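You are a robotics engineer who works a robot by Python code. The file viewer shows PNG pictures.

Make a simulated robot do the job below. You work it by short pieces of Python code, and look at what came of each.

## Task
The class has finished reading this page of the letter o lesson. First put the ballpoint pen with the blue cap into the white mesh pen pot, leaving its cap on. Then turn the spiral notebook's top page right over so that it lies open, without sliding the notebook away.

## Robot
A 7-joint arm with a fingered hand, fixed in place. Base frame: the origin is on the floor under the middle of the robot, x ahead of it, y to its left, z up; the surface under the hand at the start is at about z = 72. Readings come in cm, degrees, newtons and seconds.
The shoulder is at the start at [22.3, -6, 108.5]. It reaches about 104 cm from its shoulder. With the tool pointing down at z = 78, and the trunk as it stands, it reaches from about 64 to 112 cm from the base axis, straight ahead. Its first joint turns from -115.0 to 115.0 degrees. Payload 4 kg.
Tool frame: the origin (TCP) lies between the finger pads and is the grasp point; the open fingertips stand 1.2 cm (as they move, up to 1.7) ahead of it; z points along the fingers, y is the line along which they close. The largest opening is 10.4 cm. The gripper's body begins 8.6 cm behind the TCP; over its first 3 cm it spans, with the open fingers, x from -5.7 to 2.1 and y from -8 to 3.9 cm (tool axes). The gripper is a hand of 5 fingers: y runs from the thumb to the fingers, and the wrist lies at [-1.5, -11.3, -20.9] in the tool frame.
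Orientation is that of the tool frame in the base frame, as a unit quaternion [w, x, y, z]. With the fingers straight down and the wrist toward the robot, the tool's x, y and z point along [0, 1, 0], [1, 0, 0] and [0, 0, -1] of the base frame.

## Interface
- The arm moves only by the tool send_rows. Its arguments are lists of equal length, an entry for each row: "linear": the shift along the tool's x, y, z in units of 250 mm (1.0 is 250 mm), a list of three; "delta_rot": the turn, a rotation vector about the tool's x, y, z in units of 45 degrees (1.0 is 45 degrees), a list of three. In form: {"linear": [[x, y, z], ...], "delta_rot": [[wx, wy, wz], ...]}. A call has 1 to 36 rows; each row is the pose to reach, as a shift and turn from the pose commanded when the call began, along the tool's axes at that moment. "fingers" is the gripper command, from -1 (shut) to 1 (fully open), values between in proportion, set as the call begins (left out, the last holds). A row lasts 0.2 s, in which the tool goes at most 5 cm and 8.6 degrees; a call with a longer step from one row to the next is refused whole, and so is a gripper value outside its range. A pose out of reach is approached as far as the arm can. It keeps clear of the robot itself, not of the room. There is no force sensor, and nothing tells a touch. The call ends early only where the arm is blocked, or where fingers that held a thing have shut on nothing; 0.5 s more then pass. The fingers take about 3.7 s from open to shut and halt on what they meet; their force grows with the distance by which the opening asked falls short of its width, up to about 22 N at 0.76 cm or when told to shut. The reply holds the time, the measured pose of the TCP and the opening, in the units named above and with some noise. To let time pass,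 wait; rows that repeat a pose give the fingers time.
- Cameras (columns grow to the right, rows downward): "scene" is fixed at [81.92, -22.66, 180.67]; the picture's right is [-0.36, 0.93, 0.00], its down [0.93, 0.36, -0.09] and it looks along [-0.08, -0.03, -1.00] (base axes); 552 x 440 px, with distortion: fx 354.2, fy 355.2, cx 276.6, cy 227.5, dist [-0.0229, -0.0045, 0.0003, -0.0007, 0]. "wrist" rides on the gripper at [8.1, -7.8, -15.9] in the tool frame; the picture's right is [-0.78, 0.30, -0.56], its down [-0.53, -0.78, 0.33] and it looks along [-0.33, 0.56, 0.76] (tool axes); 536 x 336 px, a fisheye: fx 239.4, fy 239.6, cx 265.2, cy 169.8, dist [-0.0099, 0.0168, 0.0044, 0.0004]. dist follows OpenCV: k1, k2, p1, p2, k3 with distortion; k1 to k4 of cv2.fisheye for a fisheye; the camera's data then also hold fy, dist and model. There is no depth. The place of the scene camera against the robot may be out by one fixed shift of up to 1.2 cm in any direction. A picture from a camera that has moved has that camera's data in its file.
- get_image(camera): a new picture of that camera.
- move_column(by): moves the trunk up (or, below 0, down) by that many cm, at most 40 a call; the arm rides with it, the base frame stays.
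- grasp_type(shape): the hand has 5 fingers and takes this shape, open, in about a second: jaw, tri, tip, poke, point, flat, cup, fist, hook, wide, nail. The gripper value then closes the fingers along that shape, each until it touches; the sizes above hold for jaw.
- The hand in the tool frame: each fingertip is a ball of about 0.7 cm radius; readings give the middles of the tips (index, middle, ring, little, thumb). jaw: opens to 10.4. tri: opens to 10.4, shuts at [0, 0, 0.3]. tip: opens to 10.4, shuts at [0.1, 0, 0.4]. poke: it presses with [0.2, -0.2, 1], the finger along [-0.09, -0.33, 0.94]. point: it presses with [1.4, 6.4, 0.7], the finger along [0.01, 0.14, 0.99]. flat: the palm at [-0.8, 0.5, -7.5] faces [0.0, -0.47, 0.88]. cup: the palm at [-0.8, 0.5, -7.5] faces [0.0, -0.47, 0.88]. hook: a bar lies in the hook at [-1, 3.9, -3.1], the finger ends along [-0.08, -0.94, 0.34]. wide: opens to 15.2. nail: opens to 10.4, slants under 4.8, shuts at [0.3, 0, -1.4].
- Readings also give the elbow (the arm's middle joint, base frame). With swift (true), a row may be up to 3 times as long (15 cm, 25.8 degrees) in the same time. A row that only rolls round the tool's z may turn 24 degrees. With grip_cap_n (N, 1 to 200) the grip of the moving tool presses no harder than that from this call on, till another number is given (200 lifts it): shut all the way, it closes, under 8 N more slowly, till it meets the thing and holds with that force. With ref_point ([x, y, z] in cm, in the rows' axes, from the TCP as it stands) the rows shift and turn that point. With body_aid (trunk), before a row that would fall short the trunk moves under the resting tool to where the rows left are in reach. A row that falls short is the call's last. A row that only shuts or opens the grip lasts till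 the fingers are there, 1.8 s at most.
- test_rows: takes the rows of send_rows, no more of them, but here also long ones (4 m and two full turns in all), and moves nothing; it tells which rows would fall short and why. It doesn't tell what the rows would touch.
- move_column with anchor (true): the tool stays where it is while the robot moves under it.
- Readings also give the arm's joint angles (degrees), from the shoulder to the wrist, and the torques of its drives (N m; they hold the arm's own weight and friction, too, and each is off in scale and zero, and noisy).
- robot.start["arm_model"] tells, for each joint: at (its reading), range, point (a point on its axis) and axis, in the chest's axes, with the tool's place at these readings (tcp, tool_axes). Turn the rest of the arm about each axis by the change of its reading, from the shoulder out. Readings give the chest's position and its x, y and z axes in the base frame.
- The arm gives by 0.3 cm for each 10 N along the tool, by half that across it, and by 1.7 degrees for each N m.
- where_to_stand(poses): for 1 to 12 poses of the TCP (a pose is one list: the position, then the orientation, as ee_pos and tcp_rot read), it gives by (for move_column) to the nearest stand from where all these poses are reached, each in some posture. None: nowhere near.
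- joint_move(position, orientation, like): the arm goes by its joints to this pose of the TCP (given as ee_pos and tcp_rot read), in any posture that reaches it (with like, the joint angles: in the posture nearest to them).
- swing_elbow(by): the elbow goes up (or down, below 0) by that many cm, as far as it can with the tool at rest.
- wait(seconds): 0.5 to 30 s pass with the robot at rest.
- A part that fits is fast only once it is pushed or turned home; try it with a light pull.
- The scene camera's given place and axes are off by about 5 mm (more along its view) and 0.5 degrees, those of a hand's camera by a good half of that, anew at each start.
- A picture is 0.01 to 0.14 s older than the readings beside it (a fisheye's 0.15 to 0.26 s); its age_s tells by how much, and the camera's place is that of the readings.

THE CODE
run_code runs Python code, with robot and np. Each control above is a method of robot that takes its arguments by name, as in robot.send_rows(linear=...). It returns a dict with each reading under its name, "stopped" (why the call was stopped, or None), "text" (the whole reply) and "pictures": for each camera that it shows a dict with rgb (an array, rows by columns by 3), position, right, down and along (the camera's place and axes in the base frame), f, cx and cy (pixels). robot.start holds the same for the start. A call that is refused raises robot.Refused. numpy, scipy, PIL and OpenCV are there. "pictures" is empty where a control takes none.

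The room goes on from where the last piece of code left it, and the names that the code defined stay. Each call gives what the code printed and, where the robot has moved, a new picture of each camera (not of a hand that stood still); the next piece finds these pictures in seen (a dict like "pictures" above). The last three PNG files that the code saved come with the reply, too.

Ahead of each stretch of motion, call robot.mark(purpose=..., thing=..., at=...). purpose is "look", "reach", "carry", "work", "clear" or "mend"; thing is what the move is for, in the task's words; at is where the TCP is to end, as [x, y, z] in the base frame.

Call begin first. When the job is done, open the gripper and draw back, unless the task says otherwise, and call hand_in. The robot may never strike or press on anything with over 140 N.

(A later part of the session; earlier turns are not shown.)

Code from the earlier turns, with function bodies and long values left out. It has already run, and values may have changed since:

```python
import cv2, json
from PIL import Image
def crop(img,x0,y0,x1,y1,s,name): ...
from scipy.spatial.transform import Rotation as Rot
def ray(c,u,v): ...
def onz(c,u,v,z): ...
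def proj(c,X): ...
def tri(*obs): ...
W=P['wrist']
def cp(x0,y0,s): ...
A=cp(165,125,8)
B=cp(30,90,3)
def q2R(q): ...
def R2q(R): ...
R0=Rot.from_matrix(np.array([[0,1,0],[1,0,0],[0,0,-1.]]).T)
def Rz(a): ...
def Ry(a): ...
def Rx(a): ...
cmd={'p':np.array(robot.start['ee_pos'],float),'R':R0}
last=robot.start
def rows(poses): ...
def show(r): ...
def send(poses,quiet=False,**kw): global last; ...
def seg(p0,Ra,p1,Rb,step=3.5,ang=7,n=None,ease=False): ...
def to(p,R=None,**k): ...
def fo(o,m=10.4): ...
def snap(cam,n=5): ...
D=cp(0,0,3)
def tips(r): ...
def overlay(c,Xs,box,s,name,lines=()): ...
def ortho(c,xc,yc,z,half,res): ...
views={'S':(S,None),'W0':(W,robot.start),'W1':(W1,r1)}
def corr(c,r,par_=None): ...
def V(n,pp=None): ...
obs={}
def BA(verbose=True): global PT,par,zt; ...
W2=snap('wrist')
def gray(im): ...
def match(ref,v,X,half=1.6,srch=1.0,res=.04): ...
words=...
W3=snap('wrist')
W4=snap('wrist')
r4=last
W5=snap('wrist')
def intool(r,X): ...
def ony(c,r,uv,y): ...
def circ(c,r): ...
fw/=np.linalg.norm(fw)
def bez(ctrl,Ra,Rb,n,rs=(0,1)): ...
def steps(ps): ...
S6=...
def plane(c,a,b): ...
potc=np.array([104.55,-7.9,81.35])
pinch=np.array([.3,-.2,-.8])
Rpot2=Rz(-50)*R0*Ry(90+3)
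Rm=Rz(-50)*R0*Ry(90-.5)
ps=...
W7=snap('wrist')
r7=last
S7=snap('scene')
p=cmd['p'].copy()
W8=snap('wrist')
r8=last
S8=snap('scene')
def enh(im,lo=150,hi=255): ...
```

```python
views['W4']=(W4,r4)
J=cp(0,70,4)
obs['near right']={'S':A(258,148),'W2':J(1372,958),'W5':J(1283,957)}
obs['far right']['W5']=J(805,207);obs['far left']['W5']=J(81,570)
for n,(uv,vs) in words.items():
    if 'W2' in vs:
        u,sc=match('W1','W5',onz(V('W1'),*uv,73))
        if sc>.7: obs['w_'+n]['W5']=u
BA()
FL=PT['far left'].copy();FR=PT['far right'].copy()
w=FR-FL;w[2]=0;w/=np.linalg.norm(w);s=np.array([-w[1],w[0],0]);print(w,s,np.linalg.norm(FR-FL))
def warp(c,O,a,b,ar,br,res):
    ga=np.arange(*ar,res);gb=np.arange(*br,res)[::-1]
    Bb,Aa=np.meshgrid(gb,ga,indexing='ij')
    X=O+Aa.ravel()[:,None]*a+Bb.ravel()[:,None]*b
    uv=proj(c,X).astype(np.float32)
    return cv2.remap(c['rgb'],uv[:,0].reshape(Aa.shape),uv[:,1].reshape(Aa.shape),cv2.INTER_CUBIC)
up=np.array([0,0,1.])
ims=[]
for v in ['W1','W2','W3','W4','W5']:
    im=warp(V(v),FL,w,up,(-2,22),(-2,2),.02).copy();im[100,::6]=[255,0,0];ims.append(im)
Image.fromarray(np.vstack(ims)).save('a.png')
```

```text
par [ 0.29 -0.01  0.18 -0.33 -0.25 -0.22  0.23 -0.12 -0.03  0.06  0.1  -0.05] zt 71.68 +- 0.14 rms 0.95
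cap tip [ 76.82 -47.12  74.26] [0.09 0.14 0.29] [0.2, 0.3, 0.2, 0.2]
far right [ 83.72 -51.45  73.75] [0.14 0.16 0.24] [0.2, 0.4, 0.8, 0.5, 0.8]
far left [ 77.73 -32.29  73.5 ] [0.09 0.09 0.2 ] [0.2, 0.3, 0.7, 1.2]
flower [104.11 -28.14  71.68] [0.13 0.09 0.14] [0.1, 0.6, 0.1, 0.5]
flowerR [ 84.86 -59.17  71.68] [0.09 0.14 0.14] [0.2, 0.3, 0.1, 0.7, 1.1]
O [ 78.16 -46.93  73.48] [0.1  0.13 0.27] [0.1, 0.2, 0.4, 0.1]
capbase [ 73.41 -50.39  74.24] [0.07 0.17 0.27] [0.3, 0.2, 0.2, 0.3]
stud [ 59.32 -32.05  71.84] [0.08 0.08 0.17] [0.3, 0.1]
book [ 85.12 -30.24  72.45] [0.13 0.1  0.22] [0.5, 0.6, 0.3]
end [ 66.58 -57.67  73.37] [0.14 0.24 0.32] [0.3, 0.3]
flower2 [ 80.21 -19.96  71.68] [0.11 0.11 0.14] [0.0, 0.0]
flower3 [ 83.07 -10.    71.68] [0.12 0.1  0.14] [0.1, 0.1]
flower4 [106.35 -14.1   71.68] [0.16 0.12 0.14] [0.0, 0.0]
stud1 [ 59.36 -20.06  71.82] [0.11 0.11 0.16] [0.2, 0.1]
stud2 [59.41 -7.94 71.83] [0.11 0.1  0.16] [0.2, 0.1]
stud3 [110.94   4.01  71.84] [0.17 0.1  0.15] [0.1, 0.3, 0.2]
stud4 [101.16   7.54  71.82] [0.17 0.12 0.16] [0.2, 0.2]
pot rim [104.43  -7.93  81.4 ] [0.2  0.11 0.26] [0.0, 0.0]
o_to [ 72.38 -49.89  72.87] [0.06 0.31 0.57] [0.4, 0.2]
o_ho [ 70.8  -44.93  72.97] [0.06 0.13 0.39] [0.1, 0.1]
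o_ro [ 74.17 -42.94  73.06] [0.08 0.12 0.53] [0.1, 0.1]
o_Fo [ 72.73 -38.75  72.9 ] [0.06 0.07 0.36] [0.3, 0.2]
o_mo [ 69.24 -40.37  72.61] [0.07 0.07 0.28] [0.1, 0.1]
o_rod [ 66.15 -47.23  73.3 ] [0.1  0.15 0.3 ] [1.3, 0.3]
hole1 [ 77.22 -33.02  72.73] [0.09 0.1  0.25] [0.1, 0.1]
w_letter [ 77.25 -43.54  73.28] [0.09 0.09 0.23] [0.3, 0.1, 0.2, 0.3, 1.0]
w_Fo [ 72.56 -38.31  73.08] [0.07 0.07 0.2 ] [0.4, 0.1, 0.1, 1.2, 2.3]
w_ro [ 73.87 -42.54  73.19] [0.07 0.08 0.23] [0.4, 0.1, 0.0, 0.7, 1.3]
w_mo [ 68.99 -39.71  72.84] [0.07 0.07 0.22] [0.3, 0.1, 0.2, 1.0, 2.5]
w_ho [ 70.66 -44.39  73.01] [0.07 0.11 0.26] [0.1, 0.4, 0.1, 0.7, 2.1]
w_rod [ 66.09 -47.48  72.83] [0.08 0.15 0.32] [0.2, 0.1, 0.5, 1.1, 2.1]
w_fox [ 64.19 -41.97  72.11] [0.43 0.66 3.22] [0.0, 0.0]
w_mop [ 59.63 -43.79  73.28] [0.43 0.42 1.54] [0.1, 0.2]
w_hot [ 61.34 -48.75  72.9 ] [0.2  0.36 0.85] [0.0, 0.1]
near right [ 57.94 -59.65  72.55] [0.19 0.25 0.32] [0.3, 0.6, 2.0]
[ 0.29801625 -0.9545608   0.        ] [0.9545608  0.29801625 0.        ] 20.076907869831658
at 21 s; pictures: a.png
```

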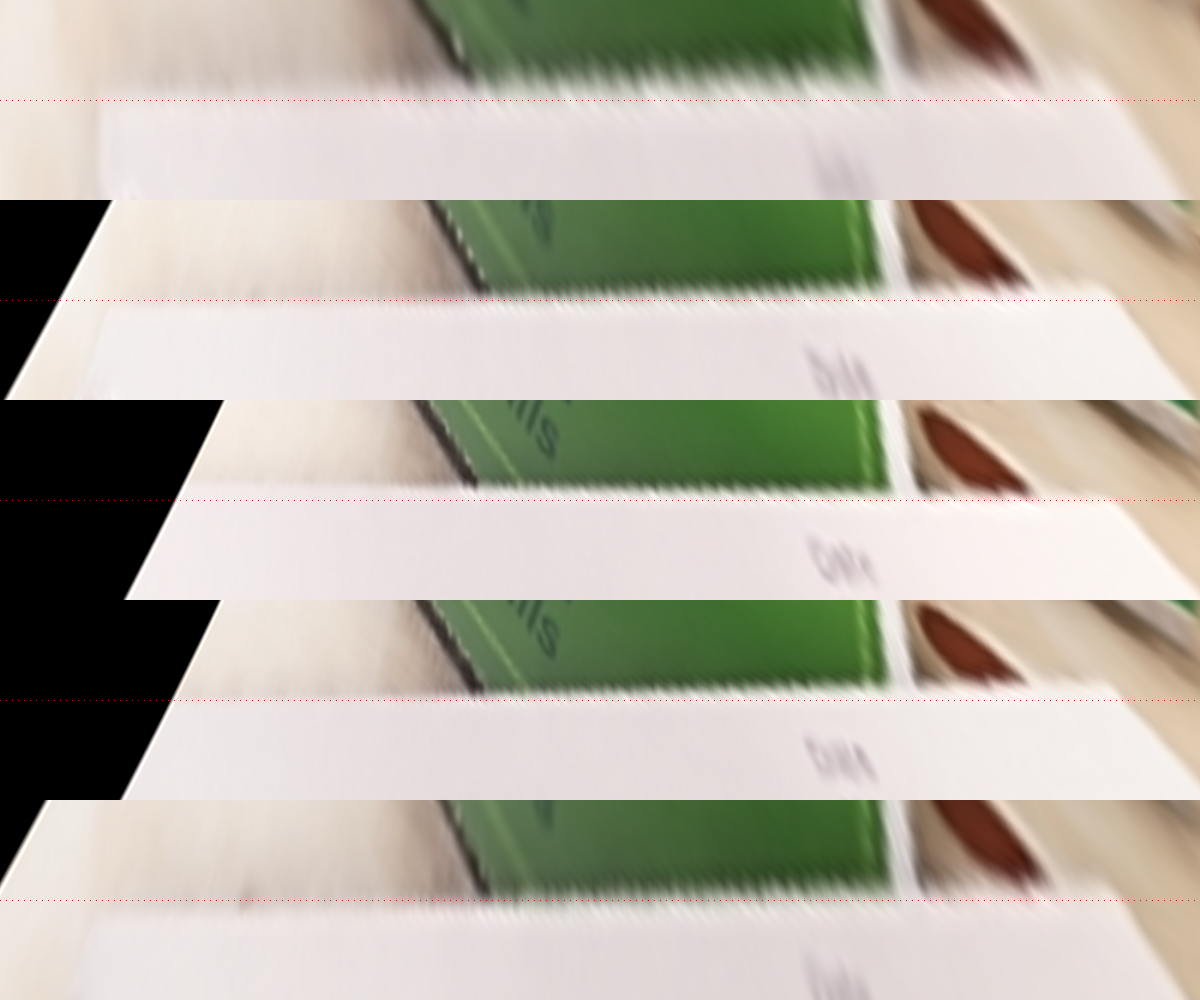

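```python
print('vase',tri((V('S'),*B(262,272)),(V('W3'),*J(1488,255))),onz(V('S'),*B(262,272),zt),onz(V('S'),*B(153,221),92))
NR=PT['near right'].copy()
K8=cp(175,135,8)
for n,uv,z in [('NR',K8(178,68),72.55),('NL',K8(688,93),72.3),('FR',K8(118,750),73.75),('FL',K8(643,782),73.5)]: print(n,onz(corr(S6,None),*uv,z).round(2))
def Rhand(head,pitch,lean):
    # handshake pose along heading, pitched down, then rolled about tool z (lean>0: thumb up)
    return Rz(head-90)*R0*Ry(90-pitch)*Rz(lean)
hs=np.degrees(np.arctan2(s[1],s[0]))
Ra=Rhand(hs+8,22,30);print(hs,Ra.as_matrix().T.round(2))
itip=np.array([0,5.8,.3])
look=NR+2.5*w-4*s+[0,0,2.0]-Ra.apply(itip)
p0=cmd['p'].copy()
ps=bez([p0,p0-9*fw+[0,0,8],[70,-40,98],look+[-3,-1,12],look],cmd['R'],Ra,24,rs=(.12,1))
print(look,steps(ps),robot.test_rows(**rows(ps))['text'])
print(np.array([p for p,R in ps]).round(1))
```

```text
vase (array([ 78.22, -78.69,  72.2 ]), [0.31, 0.31]) [ 77.90143941 -79.04787952  71.68010275] [ 77.97937925 -79.24499059  92.        ]
NR [ 58.03 -59.63  72.55]
NL [ 51.78 -40.56  72.3 ]
FR [ 83.69 -51.35  73.75]
FL [ 77.66 -32.27  73.5 ]
17.338493258365332 [[ 0.51 -0.31  0.8 ]
 [ 0.2  -0.86 -0.46]
 [ 0.84  0.4  -0.37]]
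[ 53.44747394 -58.34625719  77.35217715] (np.float64(5.301018109002464), np.float64(2.551533560902825)) every row is in reach
fingertips at the last pose, as now bent (base frame): [[52.8, -60.7, 77.2], [48.9, -59.5, 78.7], [47.4, -59.1, 77.9], [46.1, -58.8, 77.3], [51.8, -57.0, 79.2]]
[[103.2  -9.3  85.8]
 [102.2 -10.2  86.7]
 [100.8 -11.4  87.6]
 [ 99.  -13.   88.6]
 [ 96.8 -15.   89.6]
 [ 94.2 -17.5  90.5]
 [ 91.2 -20.2  91.3]
 [ 87.9 -23.4  92. ]
 [ 84.3 -26.7  92.5]
 [ 80.6 -30.3  92.8]
 [ 76.7 -34.   92.8]
 [ 72.9 -37.7  92.5]
 [ 69.3 -41.2  92. ]
 [ 65.9 -44.6  91.2]
 [ 62.8 -47.7  90.1]
 [ 60.1 -50.4  88.9]
 [ 57.9 -52.7  87.5]
 [ 56.1 -54.6  86. ]
 [ 54.7 -56.1  84.4]
 [ 53.9 -57.2  82.8]
 [ 53.4 -57.9  81.2]
 [ 53.2 -58.2  79.8]
 [ 53.2 -58.4  78.5]
 [ 53.4 -58.3  77.4]]
at 21 s; pictures: scene, wrist
```

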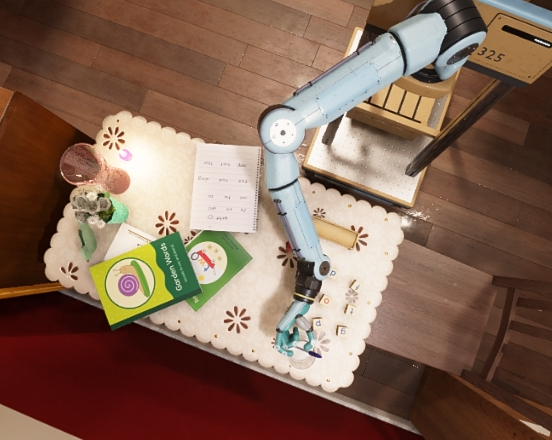

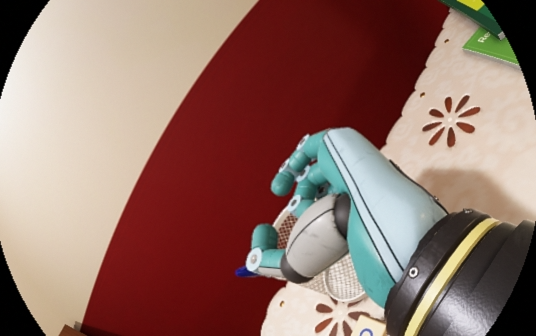

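```python
Rt0=q2R(robot.start['tcp_rot']);c0=V('W0')
camT={'position':intool(robot.start,c0['position']),**{k:Rt0.inv().apply(c0[k]) for k in ['right','down','along']}}
def vcam(p,R):
    c=dict(W);c['position']=p+R.apply(camT['position'])
    for k in ['right','down','along']: c[k]=R.apply(camT[k])
    return c
NR=np.array([58.0,-59.63,72.55]);NL=np.array([51.9,-40.55,72.3])
outline=np.vstack([np.linspace(a,b,12) for a,b in [(NL,NR),(NR,FR),(FR,FL),(FL,NL)]])
ims=[]
for hd,pt,ln,off in [(8,22,30,(2.5,-4,2)),(8,10,10,(4,-6,2)),(20,10,20,(5,-5,2)),(35,15,25,(7,-4,2.5))]:
    R=Rhand(hs+hd,pt,ln);p=NR+off[0]*w+off[1]*s+[0,0,off[2]]-R.apply(itip)
    c=vcam(p,R);d=c['position']-NR;print(hd,pt,ln,'cam w,s,z',round(d@w,1),round(d@s,1),round(d[2],1),robot.test_rows(**rows(ps[:20]+[(p,R)]))['text'][:150])
    overlay(c,[NR],(0,0,536,336),1.5,'a.png',[outline]);ims.append(np.array(Image.open('a.png')))
Image.fromarray(np.vstack([np.hstack(ims[:2]),np.hstack(ims[2:])])).save('a.png')
s3=(FL-NL)/np.linalg.norm(FL-NL)
def Rs(a): return Rot.from_rotvec(-s3*np.radians(a))   # page turning sense
print(Rs(90).apply(w))
for hd in (8,30):
    R=Rhand(hs+hd,22,55);G0=NR-2*w+2*s3
    tp=[(G0+[0,0,3],R)]+[(NL+Rs(a).apply(G0-NL-1.5*w),Rs((a-10)*.75)*R) for a in range(25,171,20)]
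    print(hd,robot.test_rows(**rows(ps[::3]+tp))['text'])
```

```text
8 22 30 cam w,s,z -3.8 -14.6 21.2 every row is in reach
fingertips at the last pose, as now bent (base frame): [[52.9, -60.6, 77.2], [49.0, -59.5, 78.7], [47.4, -59.1, 77.9], [46.2, -5
8 10 10 cam w,s,z -6.0 -21.6 15.3 every row is in reach
fingertips at the last pose, as now bent (base frame): [[50.6, -62.5, 75.8], [46.3, -61.6, 75.8], [45.1, -61.5, 74.4], [44.1, -6
20 10 20 cam w,s,z 0.2 -21.3 17.2 every row is in reach
fingertips at the last pose, as now bent (base frame): [[51.5, -63.9, 76.4], [47.2, -63.8, 76.8], [45.9, -63.8, 75.6], [44.8, -6
35 15 25 cam w,s,z 6.6 -19.0 19.7 every row is in reach
fingertips at the last pose, as now bent (base frame): [[52.9, -66.3, 77.3], [48.8, -67.2, 78.2], [47.4, -67.5, 77.2], [46.2, -6
[-0.04878308 -0.01528141  0.99869249]
8 would fall short: row 13, 14, 15, 16 (row 13: joint 4 at its end (1 is at the shoulder); short by 0.5 cm and 1.0 degrees; another posture of the arm reaches the last pose; with body_aid the robot looks for a place from which the rows are in reach)
fingertips at the last pose, as now bent (base frame): [[47.1, -25.3, 78.3], [44.1, -24.6, 75.2], [43.3, -25.8, 74.1], [42.5, -26.6, 73.3], [47.6, -23.2, 74.6]]
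30 would fall short: row 14, 15, 16, 17 (row 14: joint 4 at its end (1 is at the shoulder); short by 5.2 cm and 14.0 degrees; another posture of the arm reaches the last pose; with body_aid the robot looks for a place from which the rows are in reach)
fingertips at the last pose, as now bent (base frame): [[47.7, -24.9, 78.8], [44.0, -23.9, 76.8], [42.6, -24.9, 76.1], [41.6, -25.7, 75.7], [47.2, -23.2, 74.9]]
at 21 s; pictures: scene, wrist, a.png
```

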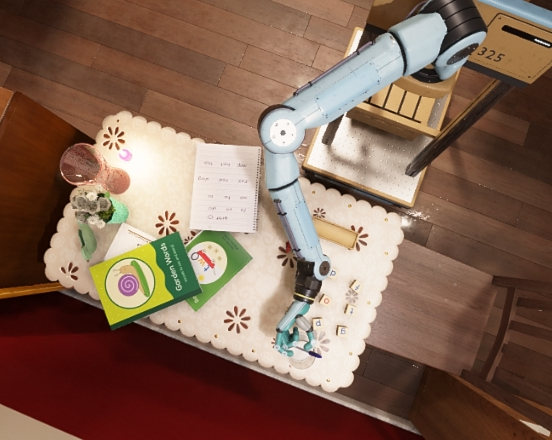

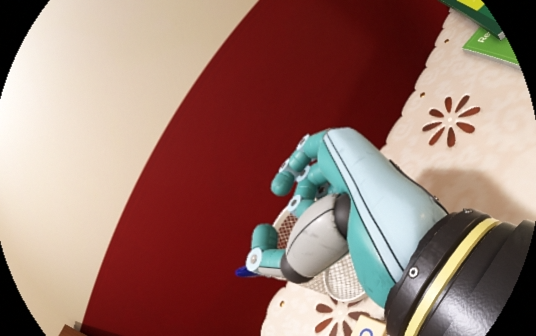

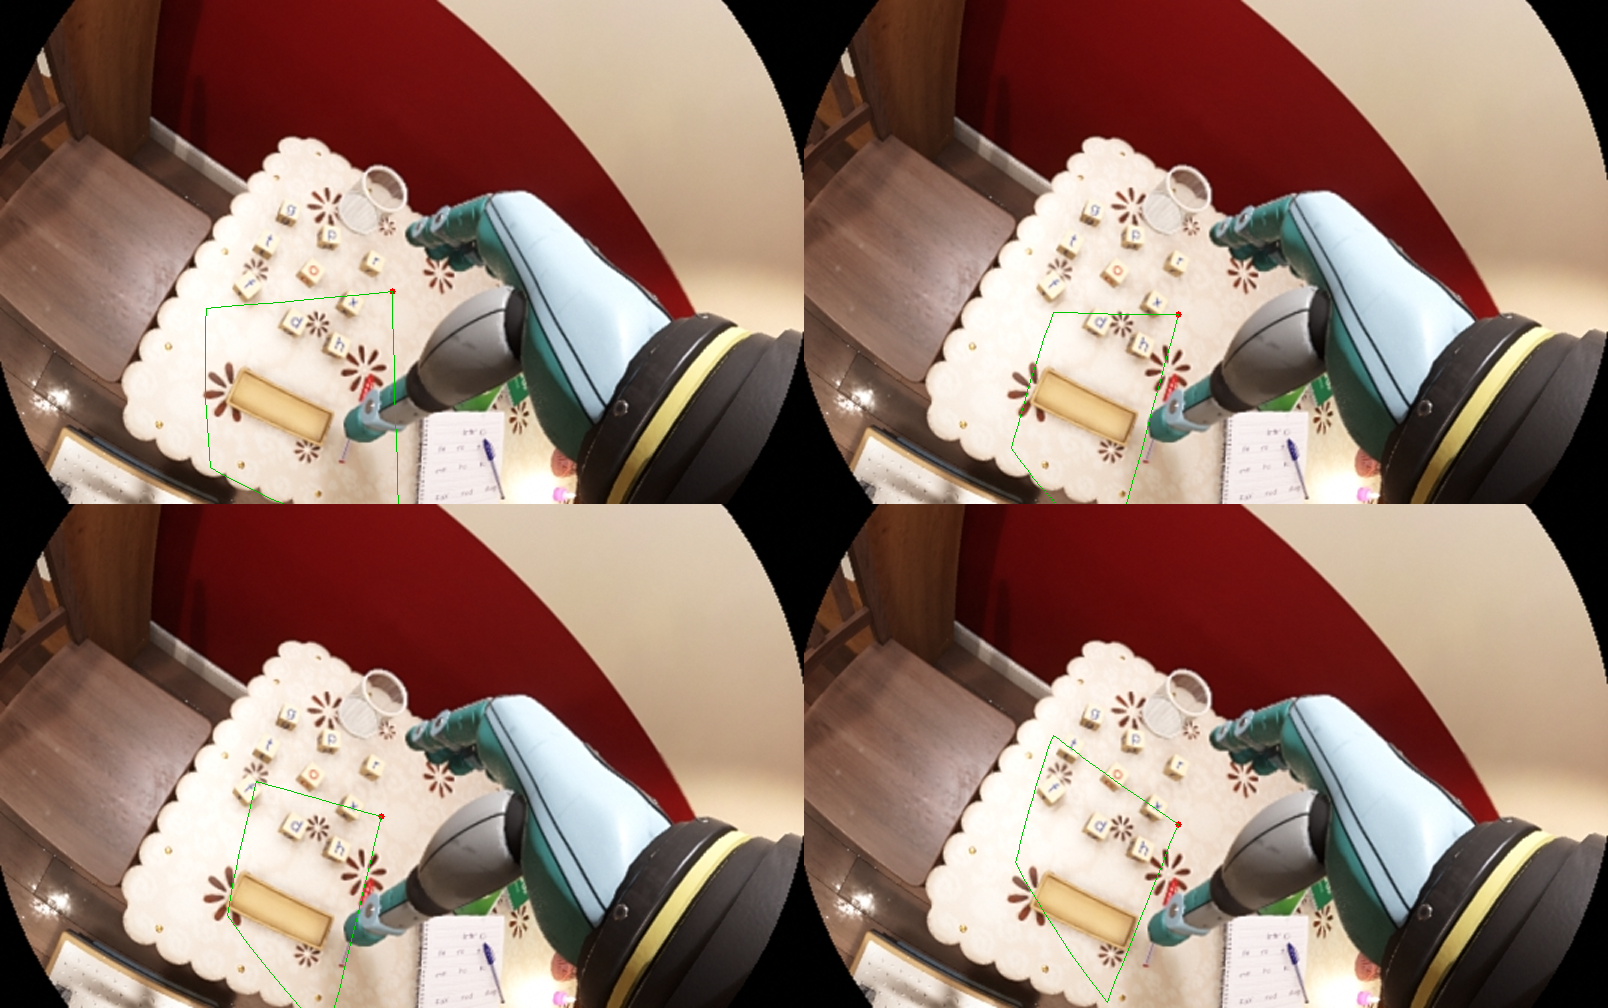

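```python
Ra=Rhand(hs+28,10,15)
look=NR+4*w-2.5*s+[0,0,1.5]-Ra.apply(itip)
# rough hand model (tool frame), open pinch
hand=np.array([[0,5.8,.3],[.4,5.8,-3.7],[0,-5.9,.24],[-1.1,3.6,-2.9],[-1,.8,-2.7],[-2.8,3.2,-3.5],[-2.7,.5,-3.5],[-4.5,2.5,-4.8],[-4,.4,-4.4],[-5,3.1,-8.6],[-5,-1,-12.9],[-5,-8,-16.5]])
print((look+Ra.apply(hand)).round(1))
ps=bez([p0,p0-9*fw+[0,0,8],[70,-40,96],look+[-3,-1,12],look],cmd['R'],Ra,28,rs=(.12,1))
t_=robot.test_rows(**rows(ps))['text'];print(look,steps(ps),t_)
if 'every row' in t_:
    robot.mark(purpose='reach',thing="spiral notebook's top page",at=look.tolist())
    r=send(ps,fingers=1)
    W9=snap('wrist',8);r9=last;S9=snap('scene');views['W9']=(W9,r9)
    overlay(V('W9'),[NR,FR,FL,NL],(0,0,536,336),3,'a.png')
    u,v=proj(V('W9'),NR)[0].astype(int)
    crop(W9['rgb'],u-60,v-40,u+40,v+60,10,'b.png')
```

```text
[[ 56.8 -64.2  74. ]
 [ 54.2 -67.   75.1]
 [ 49.1 -55.9  77. ]
 [ 52.8 -64.8  74.1]
 [ 51.1 -62.7  74.9]
 [ 51.6 -64.8  72.7]
 [ 49.9 -62.9  73.5]
 [ 49.8 -65.1  71.5]
 [ 48.8 -63.4  72.4]
 [ 47.4 -68.2  71.5]
 [ 41.7 -68.3  73.3]
 [ 34.6 -65.8  75.7]]
[ 52.79641429 -60.28001394  75.58043907] (np.float64(4.6562311550601825), np.float64(1.027979370386275)) every row is in reach
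fingertips at the last pose, as now bent (base frame): [[53.3, -62.6, 75.6], [48.9, -63.2, 75.8], [47.7, -63.4, 74.5], [46.7, -63.7, 73.5], [50.3, -59.7, 76.7]]
stopped None
time 27.1
ee_pos [52.62, -60.29, 75.62]
tcp_rot [-0.322, 0.739, 0.201, 0.557]
finger_gap 9.78
fingertips [[0.07, 5.67, 0.32], [-0.88, -0.4, -4.69], [-2.5, -0.74, -5.46], [-3.72, -0.89, -6.16], [0.0, -5.89, 0.02]]
joint angles [94.6, 79.5, 18.5, 78.6, -113.7, -61.9, 124.3]
joint torques [0.49, -31.69, 3.98, -4.02, 0.45, -0.94, -0.07]
elbow [20.21, -48.26, 112.51]
err [-0.18 -0.01  0.04] [-0.08 -0.18 -0.06]
at 34 s; pictures: scene, wrist, a.png, b.png
```

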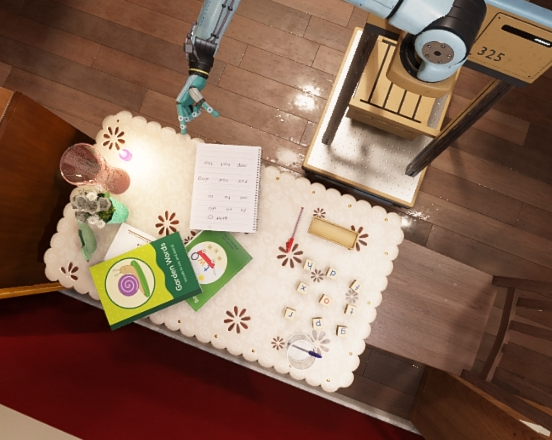

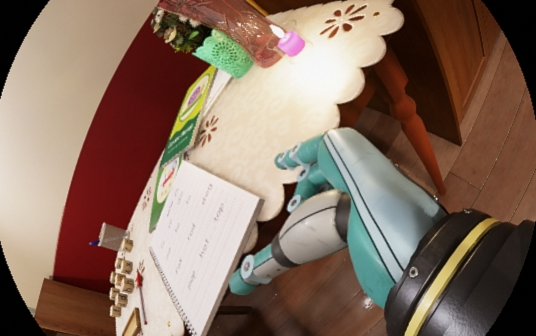

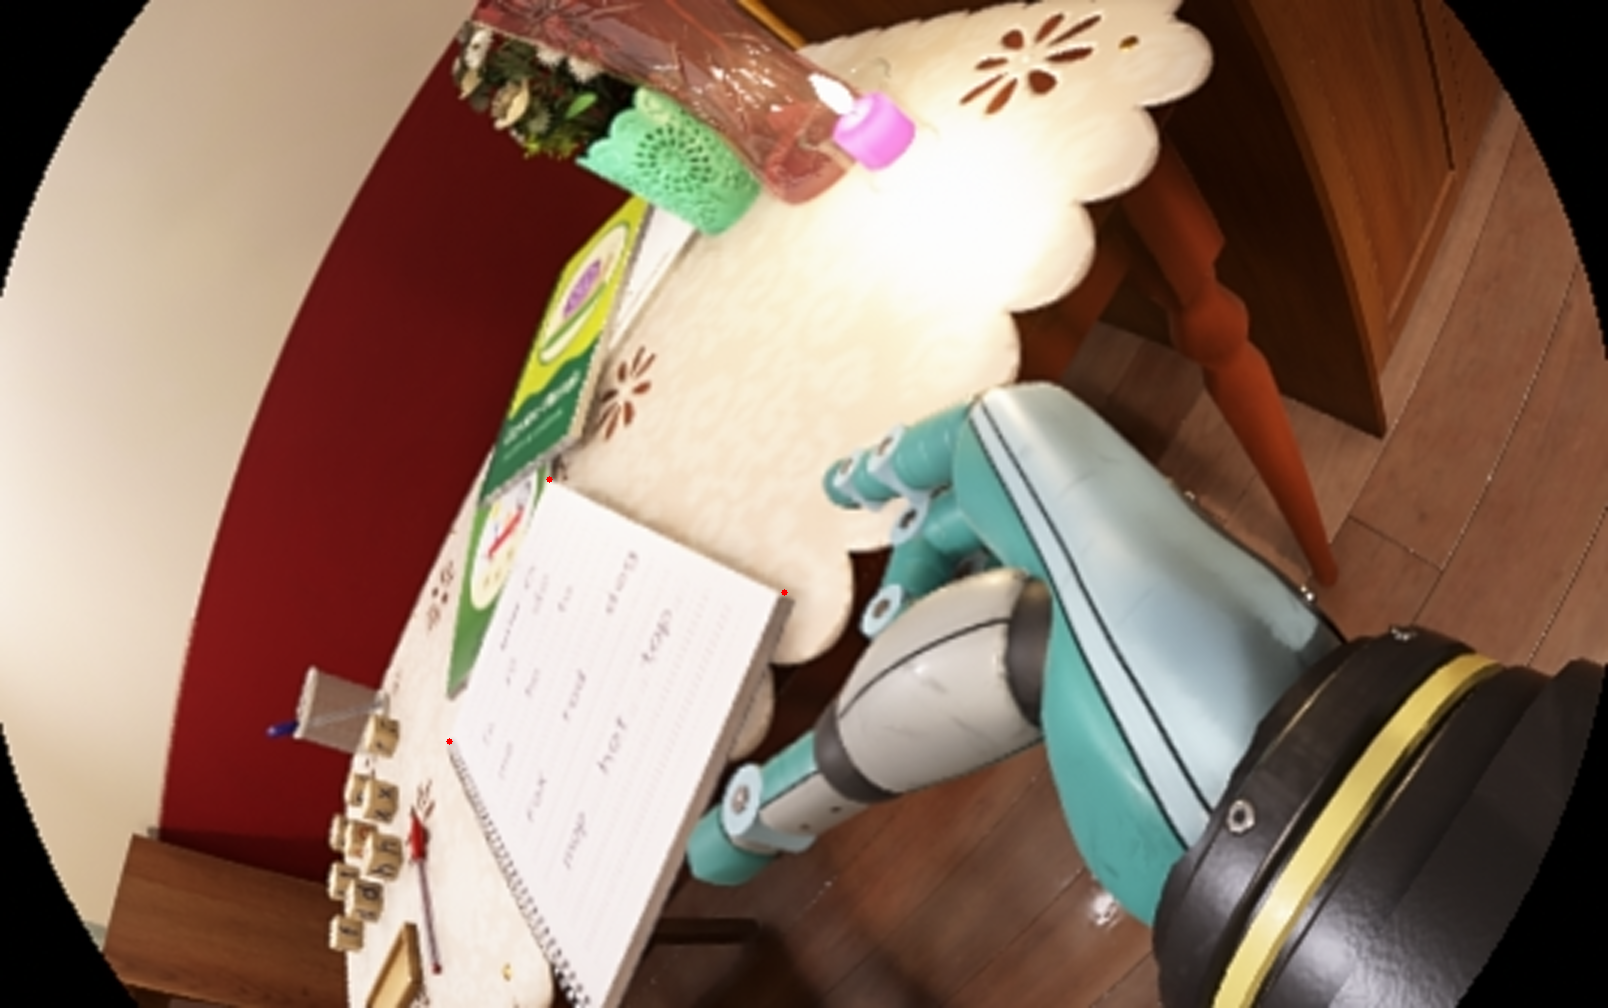

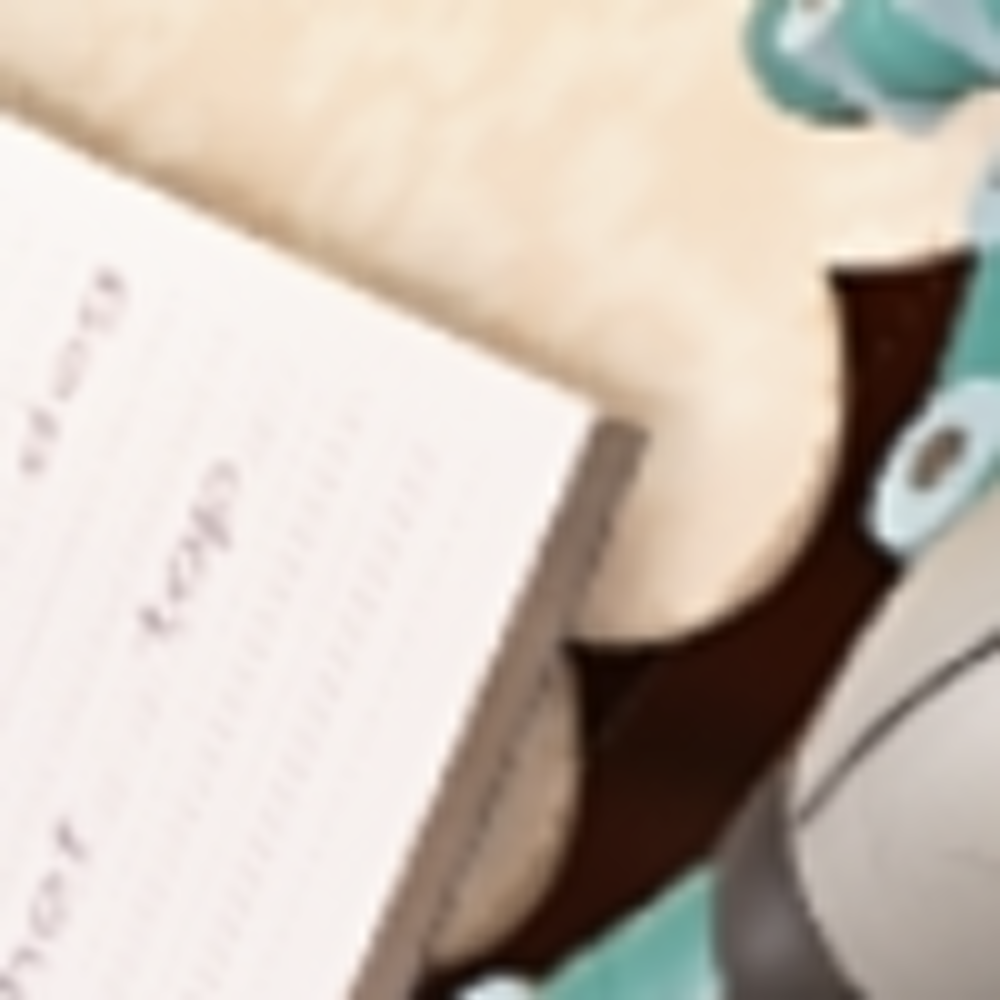

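```python
Q=cp(u-60,v-40,10)
# drop the pre-pick views of the notebook corners that are seen anew
for n in list(obs):
    if n.startswith('w_') and 'W5' in obs[n]: del obs[n]['W5']
for n in ['far right','far left','near right']: obs[n].pop('W5',None)
views['S6']=(S6,None)
obs['NR']={'S6':K8(178,68),'W5':J(1283,957),'W9':Q(601,408)}
obs['FR']={'S6':K8(118,750),'W5':J(805,207),'W9':D(549,481)}
obs['FL']={'S6':K8(643,782),'W5':J(81,570),'W9':D(447,741)}
obs['flowerR']['W9']=D(621,389);obs['stud']['W9']=D(507,971)
obs['flower5']={'S':B(251,144),'W9':D(1027,61)};obs['stud5']={'S':B(264,93),'W9':D(1128,42)}
BA(False)
for n in ['NR','FR','FL']: print(n,PT[n].round(2),[round(float(np.linalg.norm(proj(V(v),PT[n])[0]-uv)),1) for v,uv in obs[n].items()])
NR=PT['NR'].copy();FR=PT['FR'].copy();FL=PT['FL'].copy()
s3=(FR-NR)/np.linalg.norm(FR-NR);s=np.r_[s3[:2],0];s/=np.linalg.norm(s);w=np.array([s[1],-s[0],0]);print(s3,w)
im=warp(V('W9'),NR,w,up,(-21,3),(-2,2),.015).copy();im[133,::6]=[255,0,0]
im2=warp(V('W9'),NR,w,up,(-6,2),(-1.5,1.5),.005).copy()
Image.fromarray(np.vstack([im,im2])).save('a.png')
```

```text
par [ 0.28 -0.31  0.14 -0.15 -0.24 -0.18  0.25 -0.16 -0.06  0.03  0.11 -0.08] zt 71.8 +- 0.08 rms 0.59
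NR [ 57.88 -59.61  72.82] [0.9, 0.5, 0.3]
FR [ 83.7  -51.44  73.8 ] [0.6, 0.4, 0.6]
FL [ 77.59 -32.29  73.67] [0.3, 0.1, 0.2]
[0.95272835 0.30165891 0.0362021 ] [ 0.30185678 -0.95335329  0.        ]
at 34 s; pictures: a.png
```

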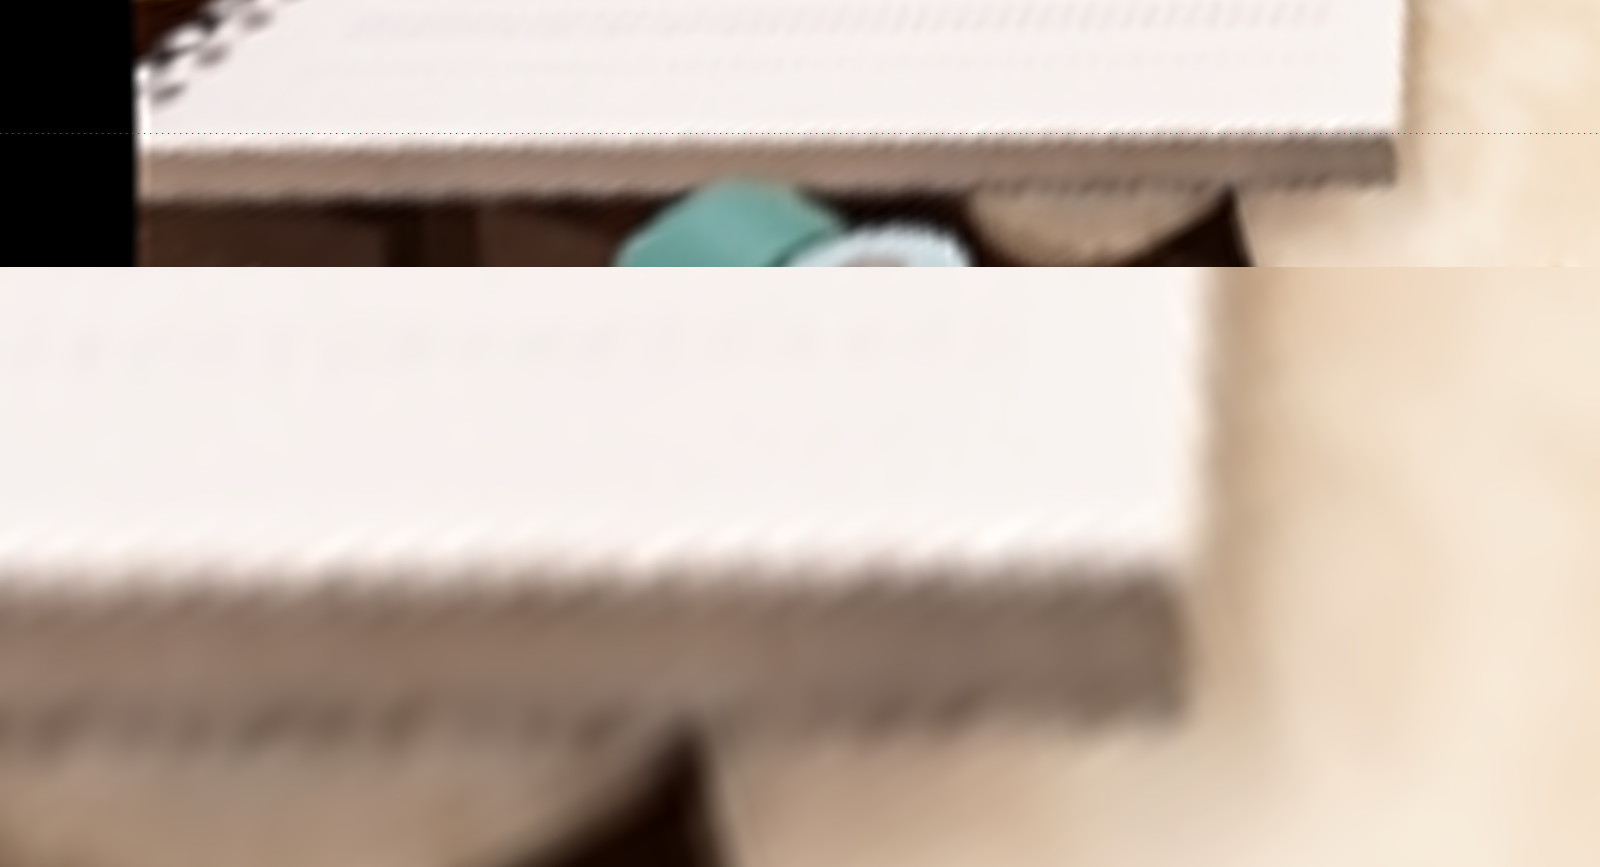

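```python
hs=np.degrees(np.arctan2(s[1],s[0]))
AM=robot.start['arm_model']
def fk(q,r):
    Rr=Rot.identity();tt=np.zeros(3);Ps=[];As=[]
    for i in range(7):
        pt_=Rr.apply(AM['point'][i])+tt;ax=Rr.apply(AM['axis'][i]);Ps.append(pt_);As.append(ax)
        d=Rot.from_rotvec(ax*np.radians(q[i]-AM['at'][i]));Rr=d*Rr;tt=d.apply(tt-pt_)+pt_
    M=np.array(r['chest axes']).T;cp_=np.array(r['chest position'])
    return np.array(Ps)@M.T+cp_,np.array(As)@M.T,M@(Rr.apply(AM['tcp'])+tt)+cp_
def force(r,rb,X):
    Ps,As,_=fk(r['joint angles'],r);Jm=np.cross(As,(X-Ps)/100)
    dt=np.array(r['joint torques'])-np.array(rb['joint torques']);wt=1/np.array([.5,.8,.5,.4,.1,.1,.05])
    return -np.linalg.lstsq(Jm*wt[:,None],dt*wt,rcond=None)[0]
def nb(X): d=np.atleast_2d(X)-NR; return np.stack([d@w,d@s,d[:,2]],1).round(2)
def NB(a,b,c): return NR+a*w+b*s+c*up
Rd=Rhand(hs+21,22,5)
it=np.array([.1,4.2,0.])
tg=NB(-1.1,1.5,1.6)-Rd.apply(it)
ps=bez([cmd['p'],(cmd['p']+tg)/2+[0,0,1.5],tg],cmd['R'],Rd,7)
robot.mark(purpose='reach',thing="spiral notebook's top page",at=(tg-[0,0,1]).tolist())
r=send(ps,fingers=fo(7.0));r10=last
print(nb(tips(r10)))
W10=snap('wrist',3);views['W10']=(W10,r10)
overlay(V('W10'),[NR,FR,FL]+list(tips(r10)),(120,90,380,336),4,'a.png')
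```

```text
stopped None
time 37.0
ee_pos [56.29, -54.63, 74.82]
tcp_rot [-0.208, 0.794, 0.24, 0.519]
finger_gap 7.04
fingertips [[-0.04, 4.18, 0.28], [-0.88, -0.4, -4.69], [-2.5, -0.74, -5.46], [-3.61, -0.75, -6.13], [-0.06, -4.33, 0.24]]
joint angles [97.9, 75.9, 26.4, 96.7, -99.0, -44.7, 92.8]
joint torques [0.5, -29.16, 5.26, -2.02, 0.05, -1.23, -0.06]
elbow [18.3, -47.82, 115.32]
err [-0.15  0.14  0.15] [-0.01  0.04  0.08]
[[-1.39  1.59  1.52]
 [-4.   -4.53  2.98]
 [-3.98 -5.93  1.8 ]
 [-3.7  -6.93  1.02]
 [-9.38 -1.25  2.2 ]]
at 37 s; pictures: scene, wrist, a.png
```

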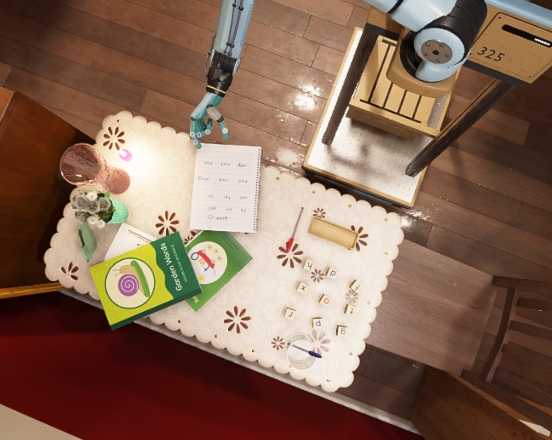

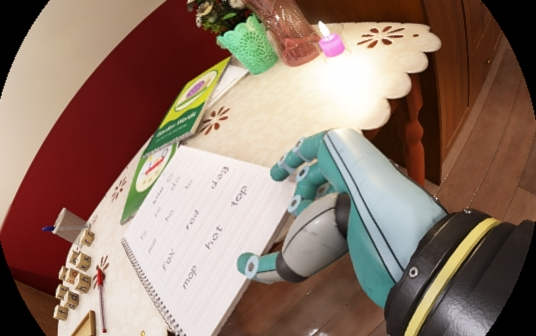

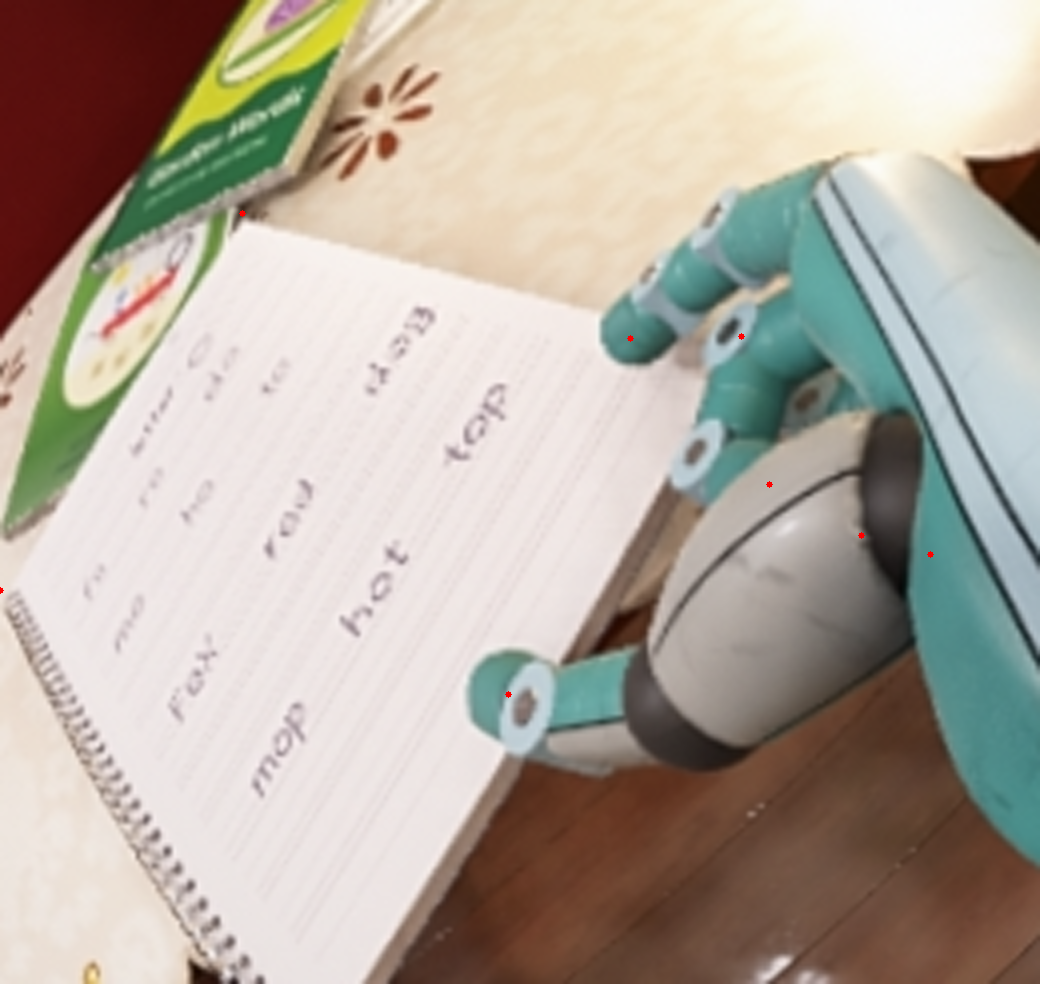

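```python
p=cmd['p']+.3*w-.1*s
r=send([(p-.55*up,Rd),(p-.85*up,Rd),(p-1.0*up,Rd)]);r11=last
print(nb(tips(r11)),force(r11,r10,tips(r11)[0]).round(1))
W11=snap('wrist',3);views['W11']=(W11,r11)
overlay(V('W11'),[NR,FR,FL]+list(tips(r11)),(100,90,380,336),4,'a.png')
```

```text
stopped None
time 37.9
ee_pos [56.29, -54.97, 74.13]
tcp_rot [-0.207, 0.793, 0.241, 0.519]
finger_gap 7.04
fingertips [[0.06, 4.21, 0.34], [-0.88, -0.4, -4.69], [-2.5, -0.74, -5.46], [-3.61, -0.75, -6.13], [-0.06, -4.33, 0.24]]
joint angles [97.5, 77.0, 25.9, 95.3, -99.3, -45.3, 92.9]
joint torques [1.17, -27.71, 4.81, -1.8, -0.09, -0.51, -0.08]
elbow [18.59, -48.19, 114.54]
err [-0.15  0.12  0.46] [-0.13 -0.07  0.14]
[[-1.06  1.59  0.91]
 [-3.67 -4.64  2.28]
 [-3.64 -6.03  1.1 ]
 [-3.37 -7.03  0.33]
 [-9.06 -1.35  1.5 ]] [0.2 0.  2.7]
at 38 s; pictures: scene, wrist, a.png
```

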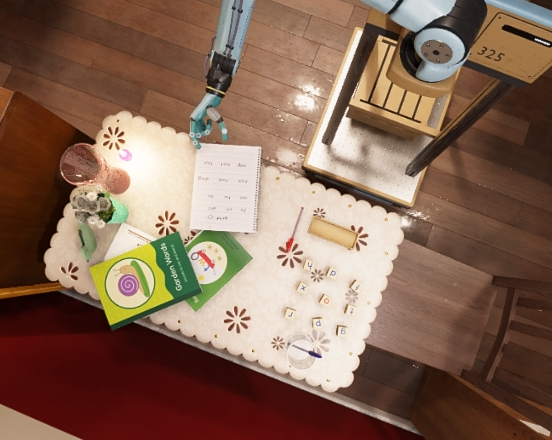

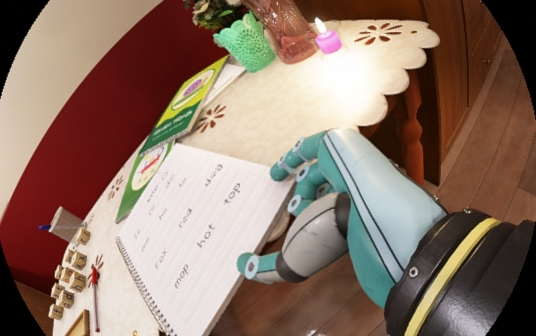

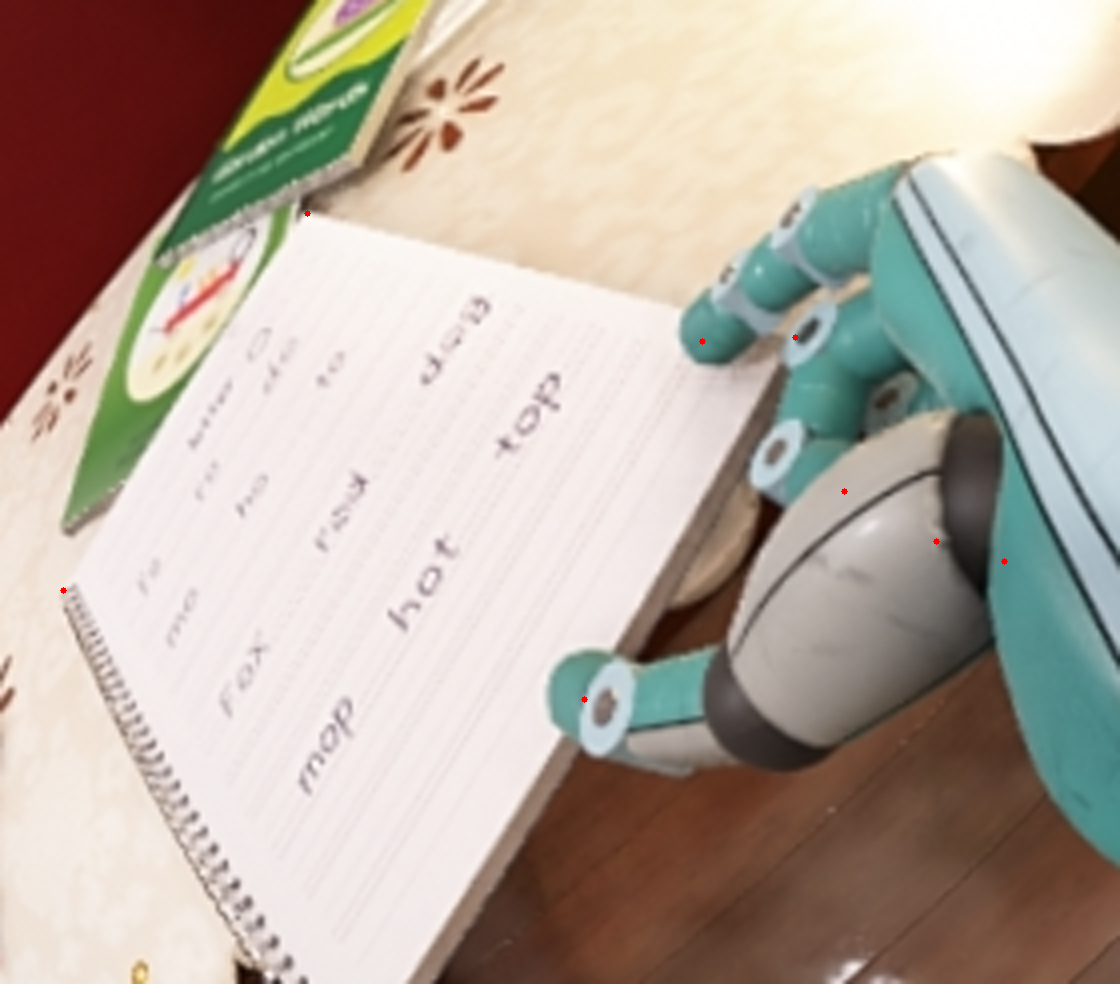

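```python
robot.mark(purpose='work',thing="spiral notebook's top page",at=(cmd['p']-4*w).tolist())
p=cmd['p'].copy()
r=send([(p-d*w,Rd) for d in (.25,.6,1.05,1.5)]);r12=last
def look_(r,n=2):
    print(nb(tips(r)),'F',force(r,r10,tips(r)[0]).round(1))
    Wc=snap('wrist',n);Sc=snap('scene',n)
    ol=np.vstack([np.linspace(a,b,12) for a,b in [(FL+NR-FR,NR),(NR,FR),(FR,FL),(FL,FL+NR-FR)]])
    overlay(corr(Wc,r),list(tips(r)[[0,4]]),(40,40,400,336),4,'a.png',[ol])
    overlay(corr(Sc,None),[NR,FR,FL,FL+NR-FR],(165,95,345,255),6,'b.png')
    return Wc,Sc
W12,S12=look_(r12)
```

```text
stopped None
time 39.4
ee_pos [55.94, -53.7, 74.12]
tcp_rot [-0.206, 0.792, 0.242, 0.521]
finger_gap 7.04
fingertips [[0.02, 4.31, 0.31], [-0.88, -0.4, -4.69], [-2.5, -0.74, -5.46], [-3.61, -0.75, -6.13], [-0.09, -4.21, 0.26]]
joint angles [98.4, 76.7, 26.3, 98.0, -97.7, -45.0, 89.7]
joint torques [0.6, -26.93, 3.15, -0.6, -0.56, 0.01, -0.06]
elbow [17.72, -47.93, 115.01]
err [-0.04 -0.04  0.45] [-0.2  -0.36  0.15]
[[ -2.27   1.63   0.88]
 [ -4.99  -4.59   2.26]
 [ -4.96  -5.98   1.07]
 [ -4.68  -6.98   0.29]
 [-10.27  -1.26   1.43]] F [ 1.3 -2.   4.8]
at 39 s; pictures: scene, wrist, a.png, b.png
```

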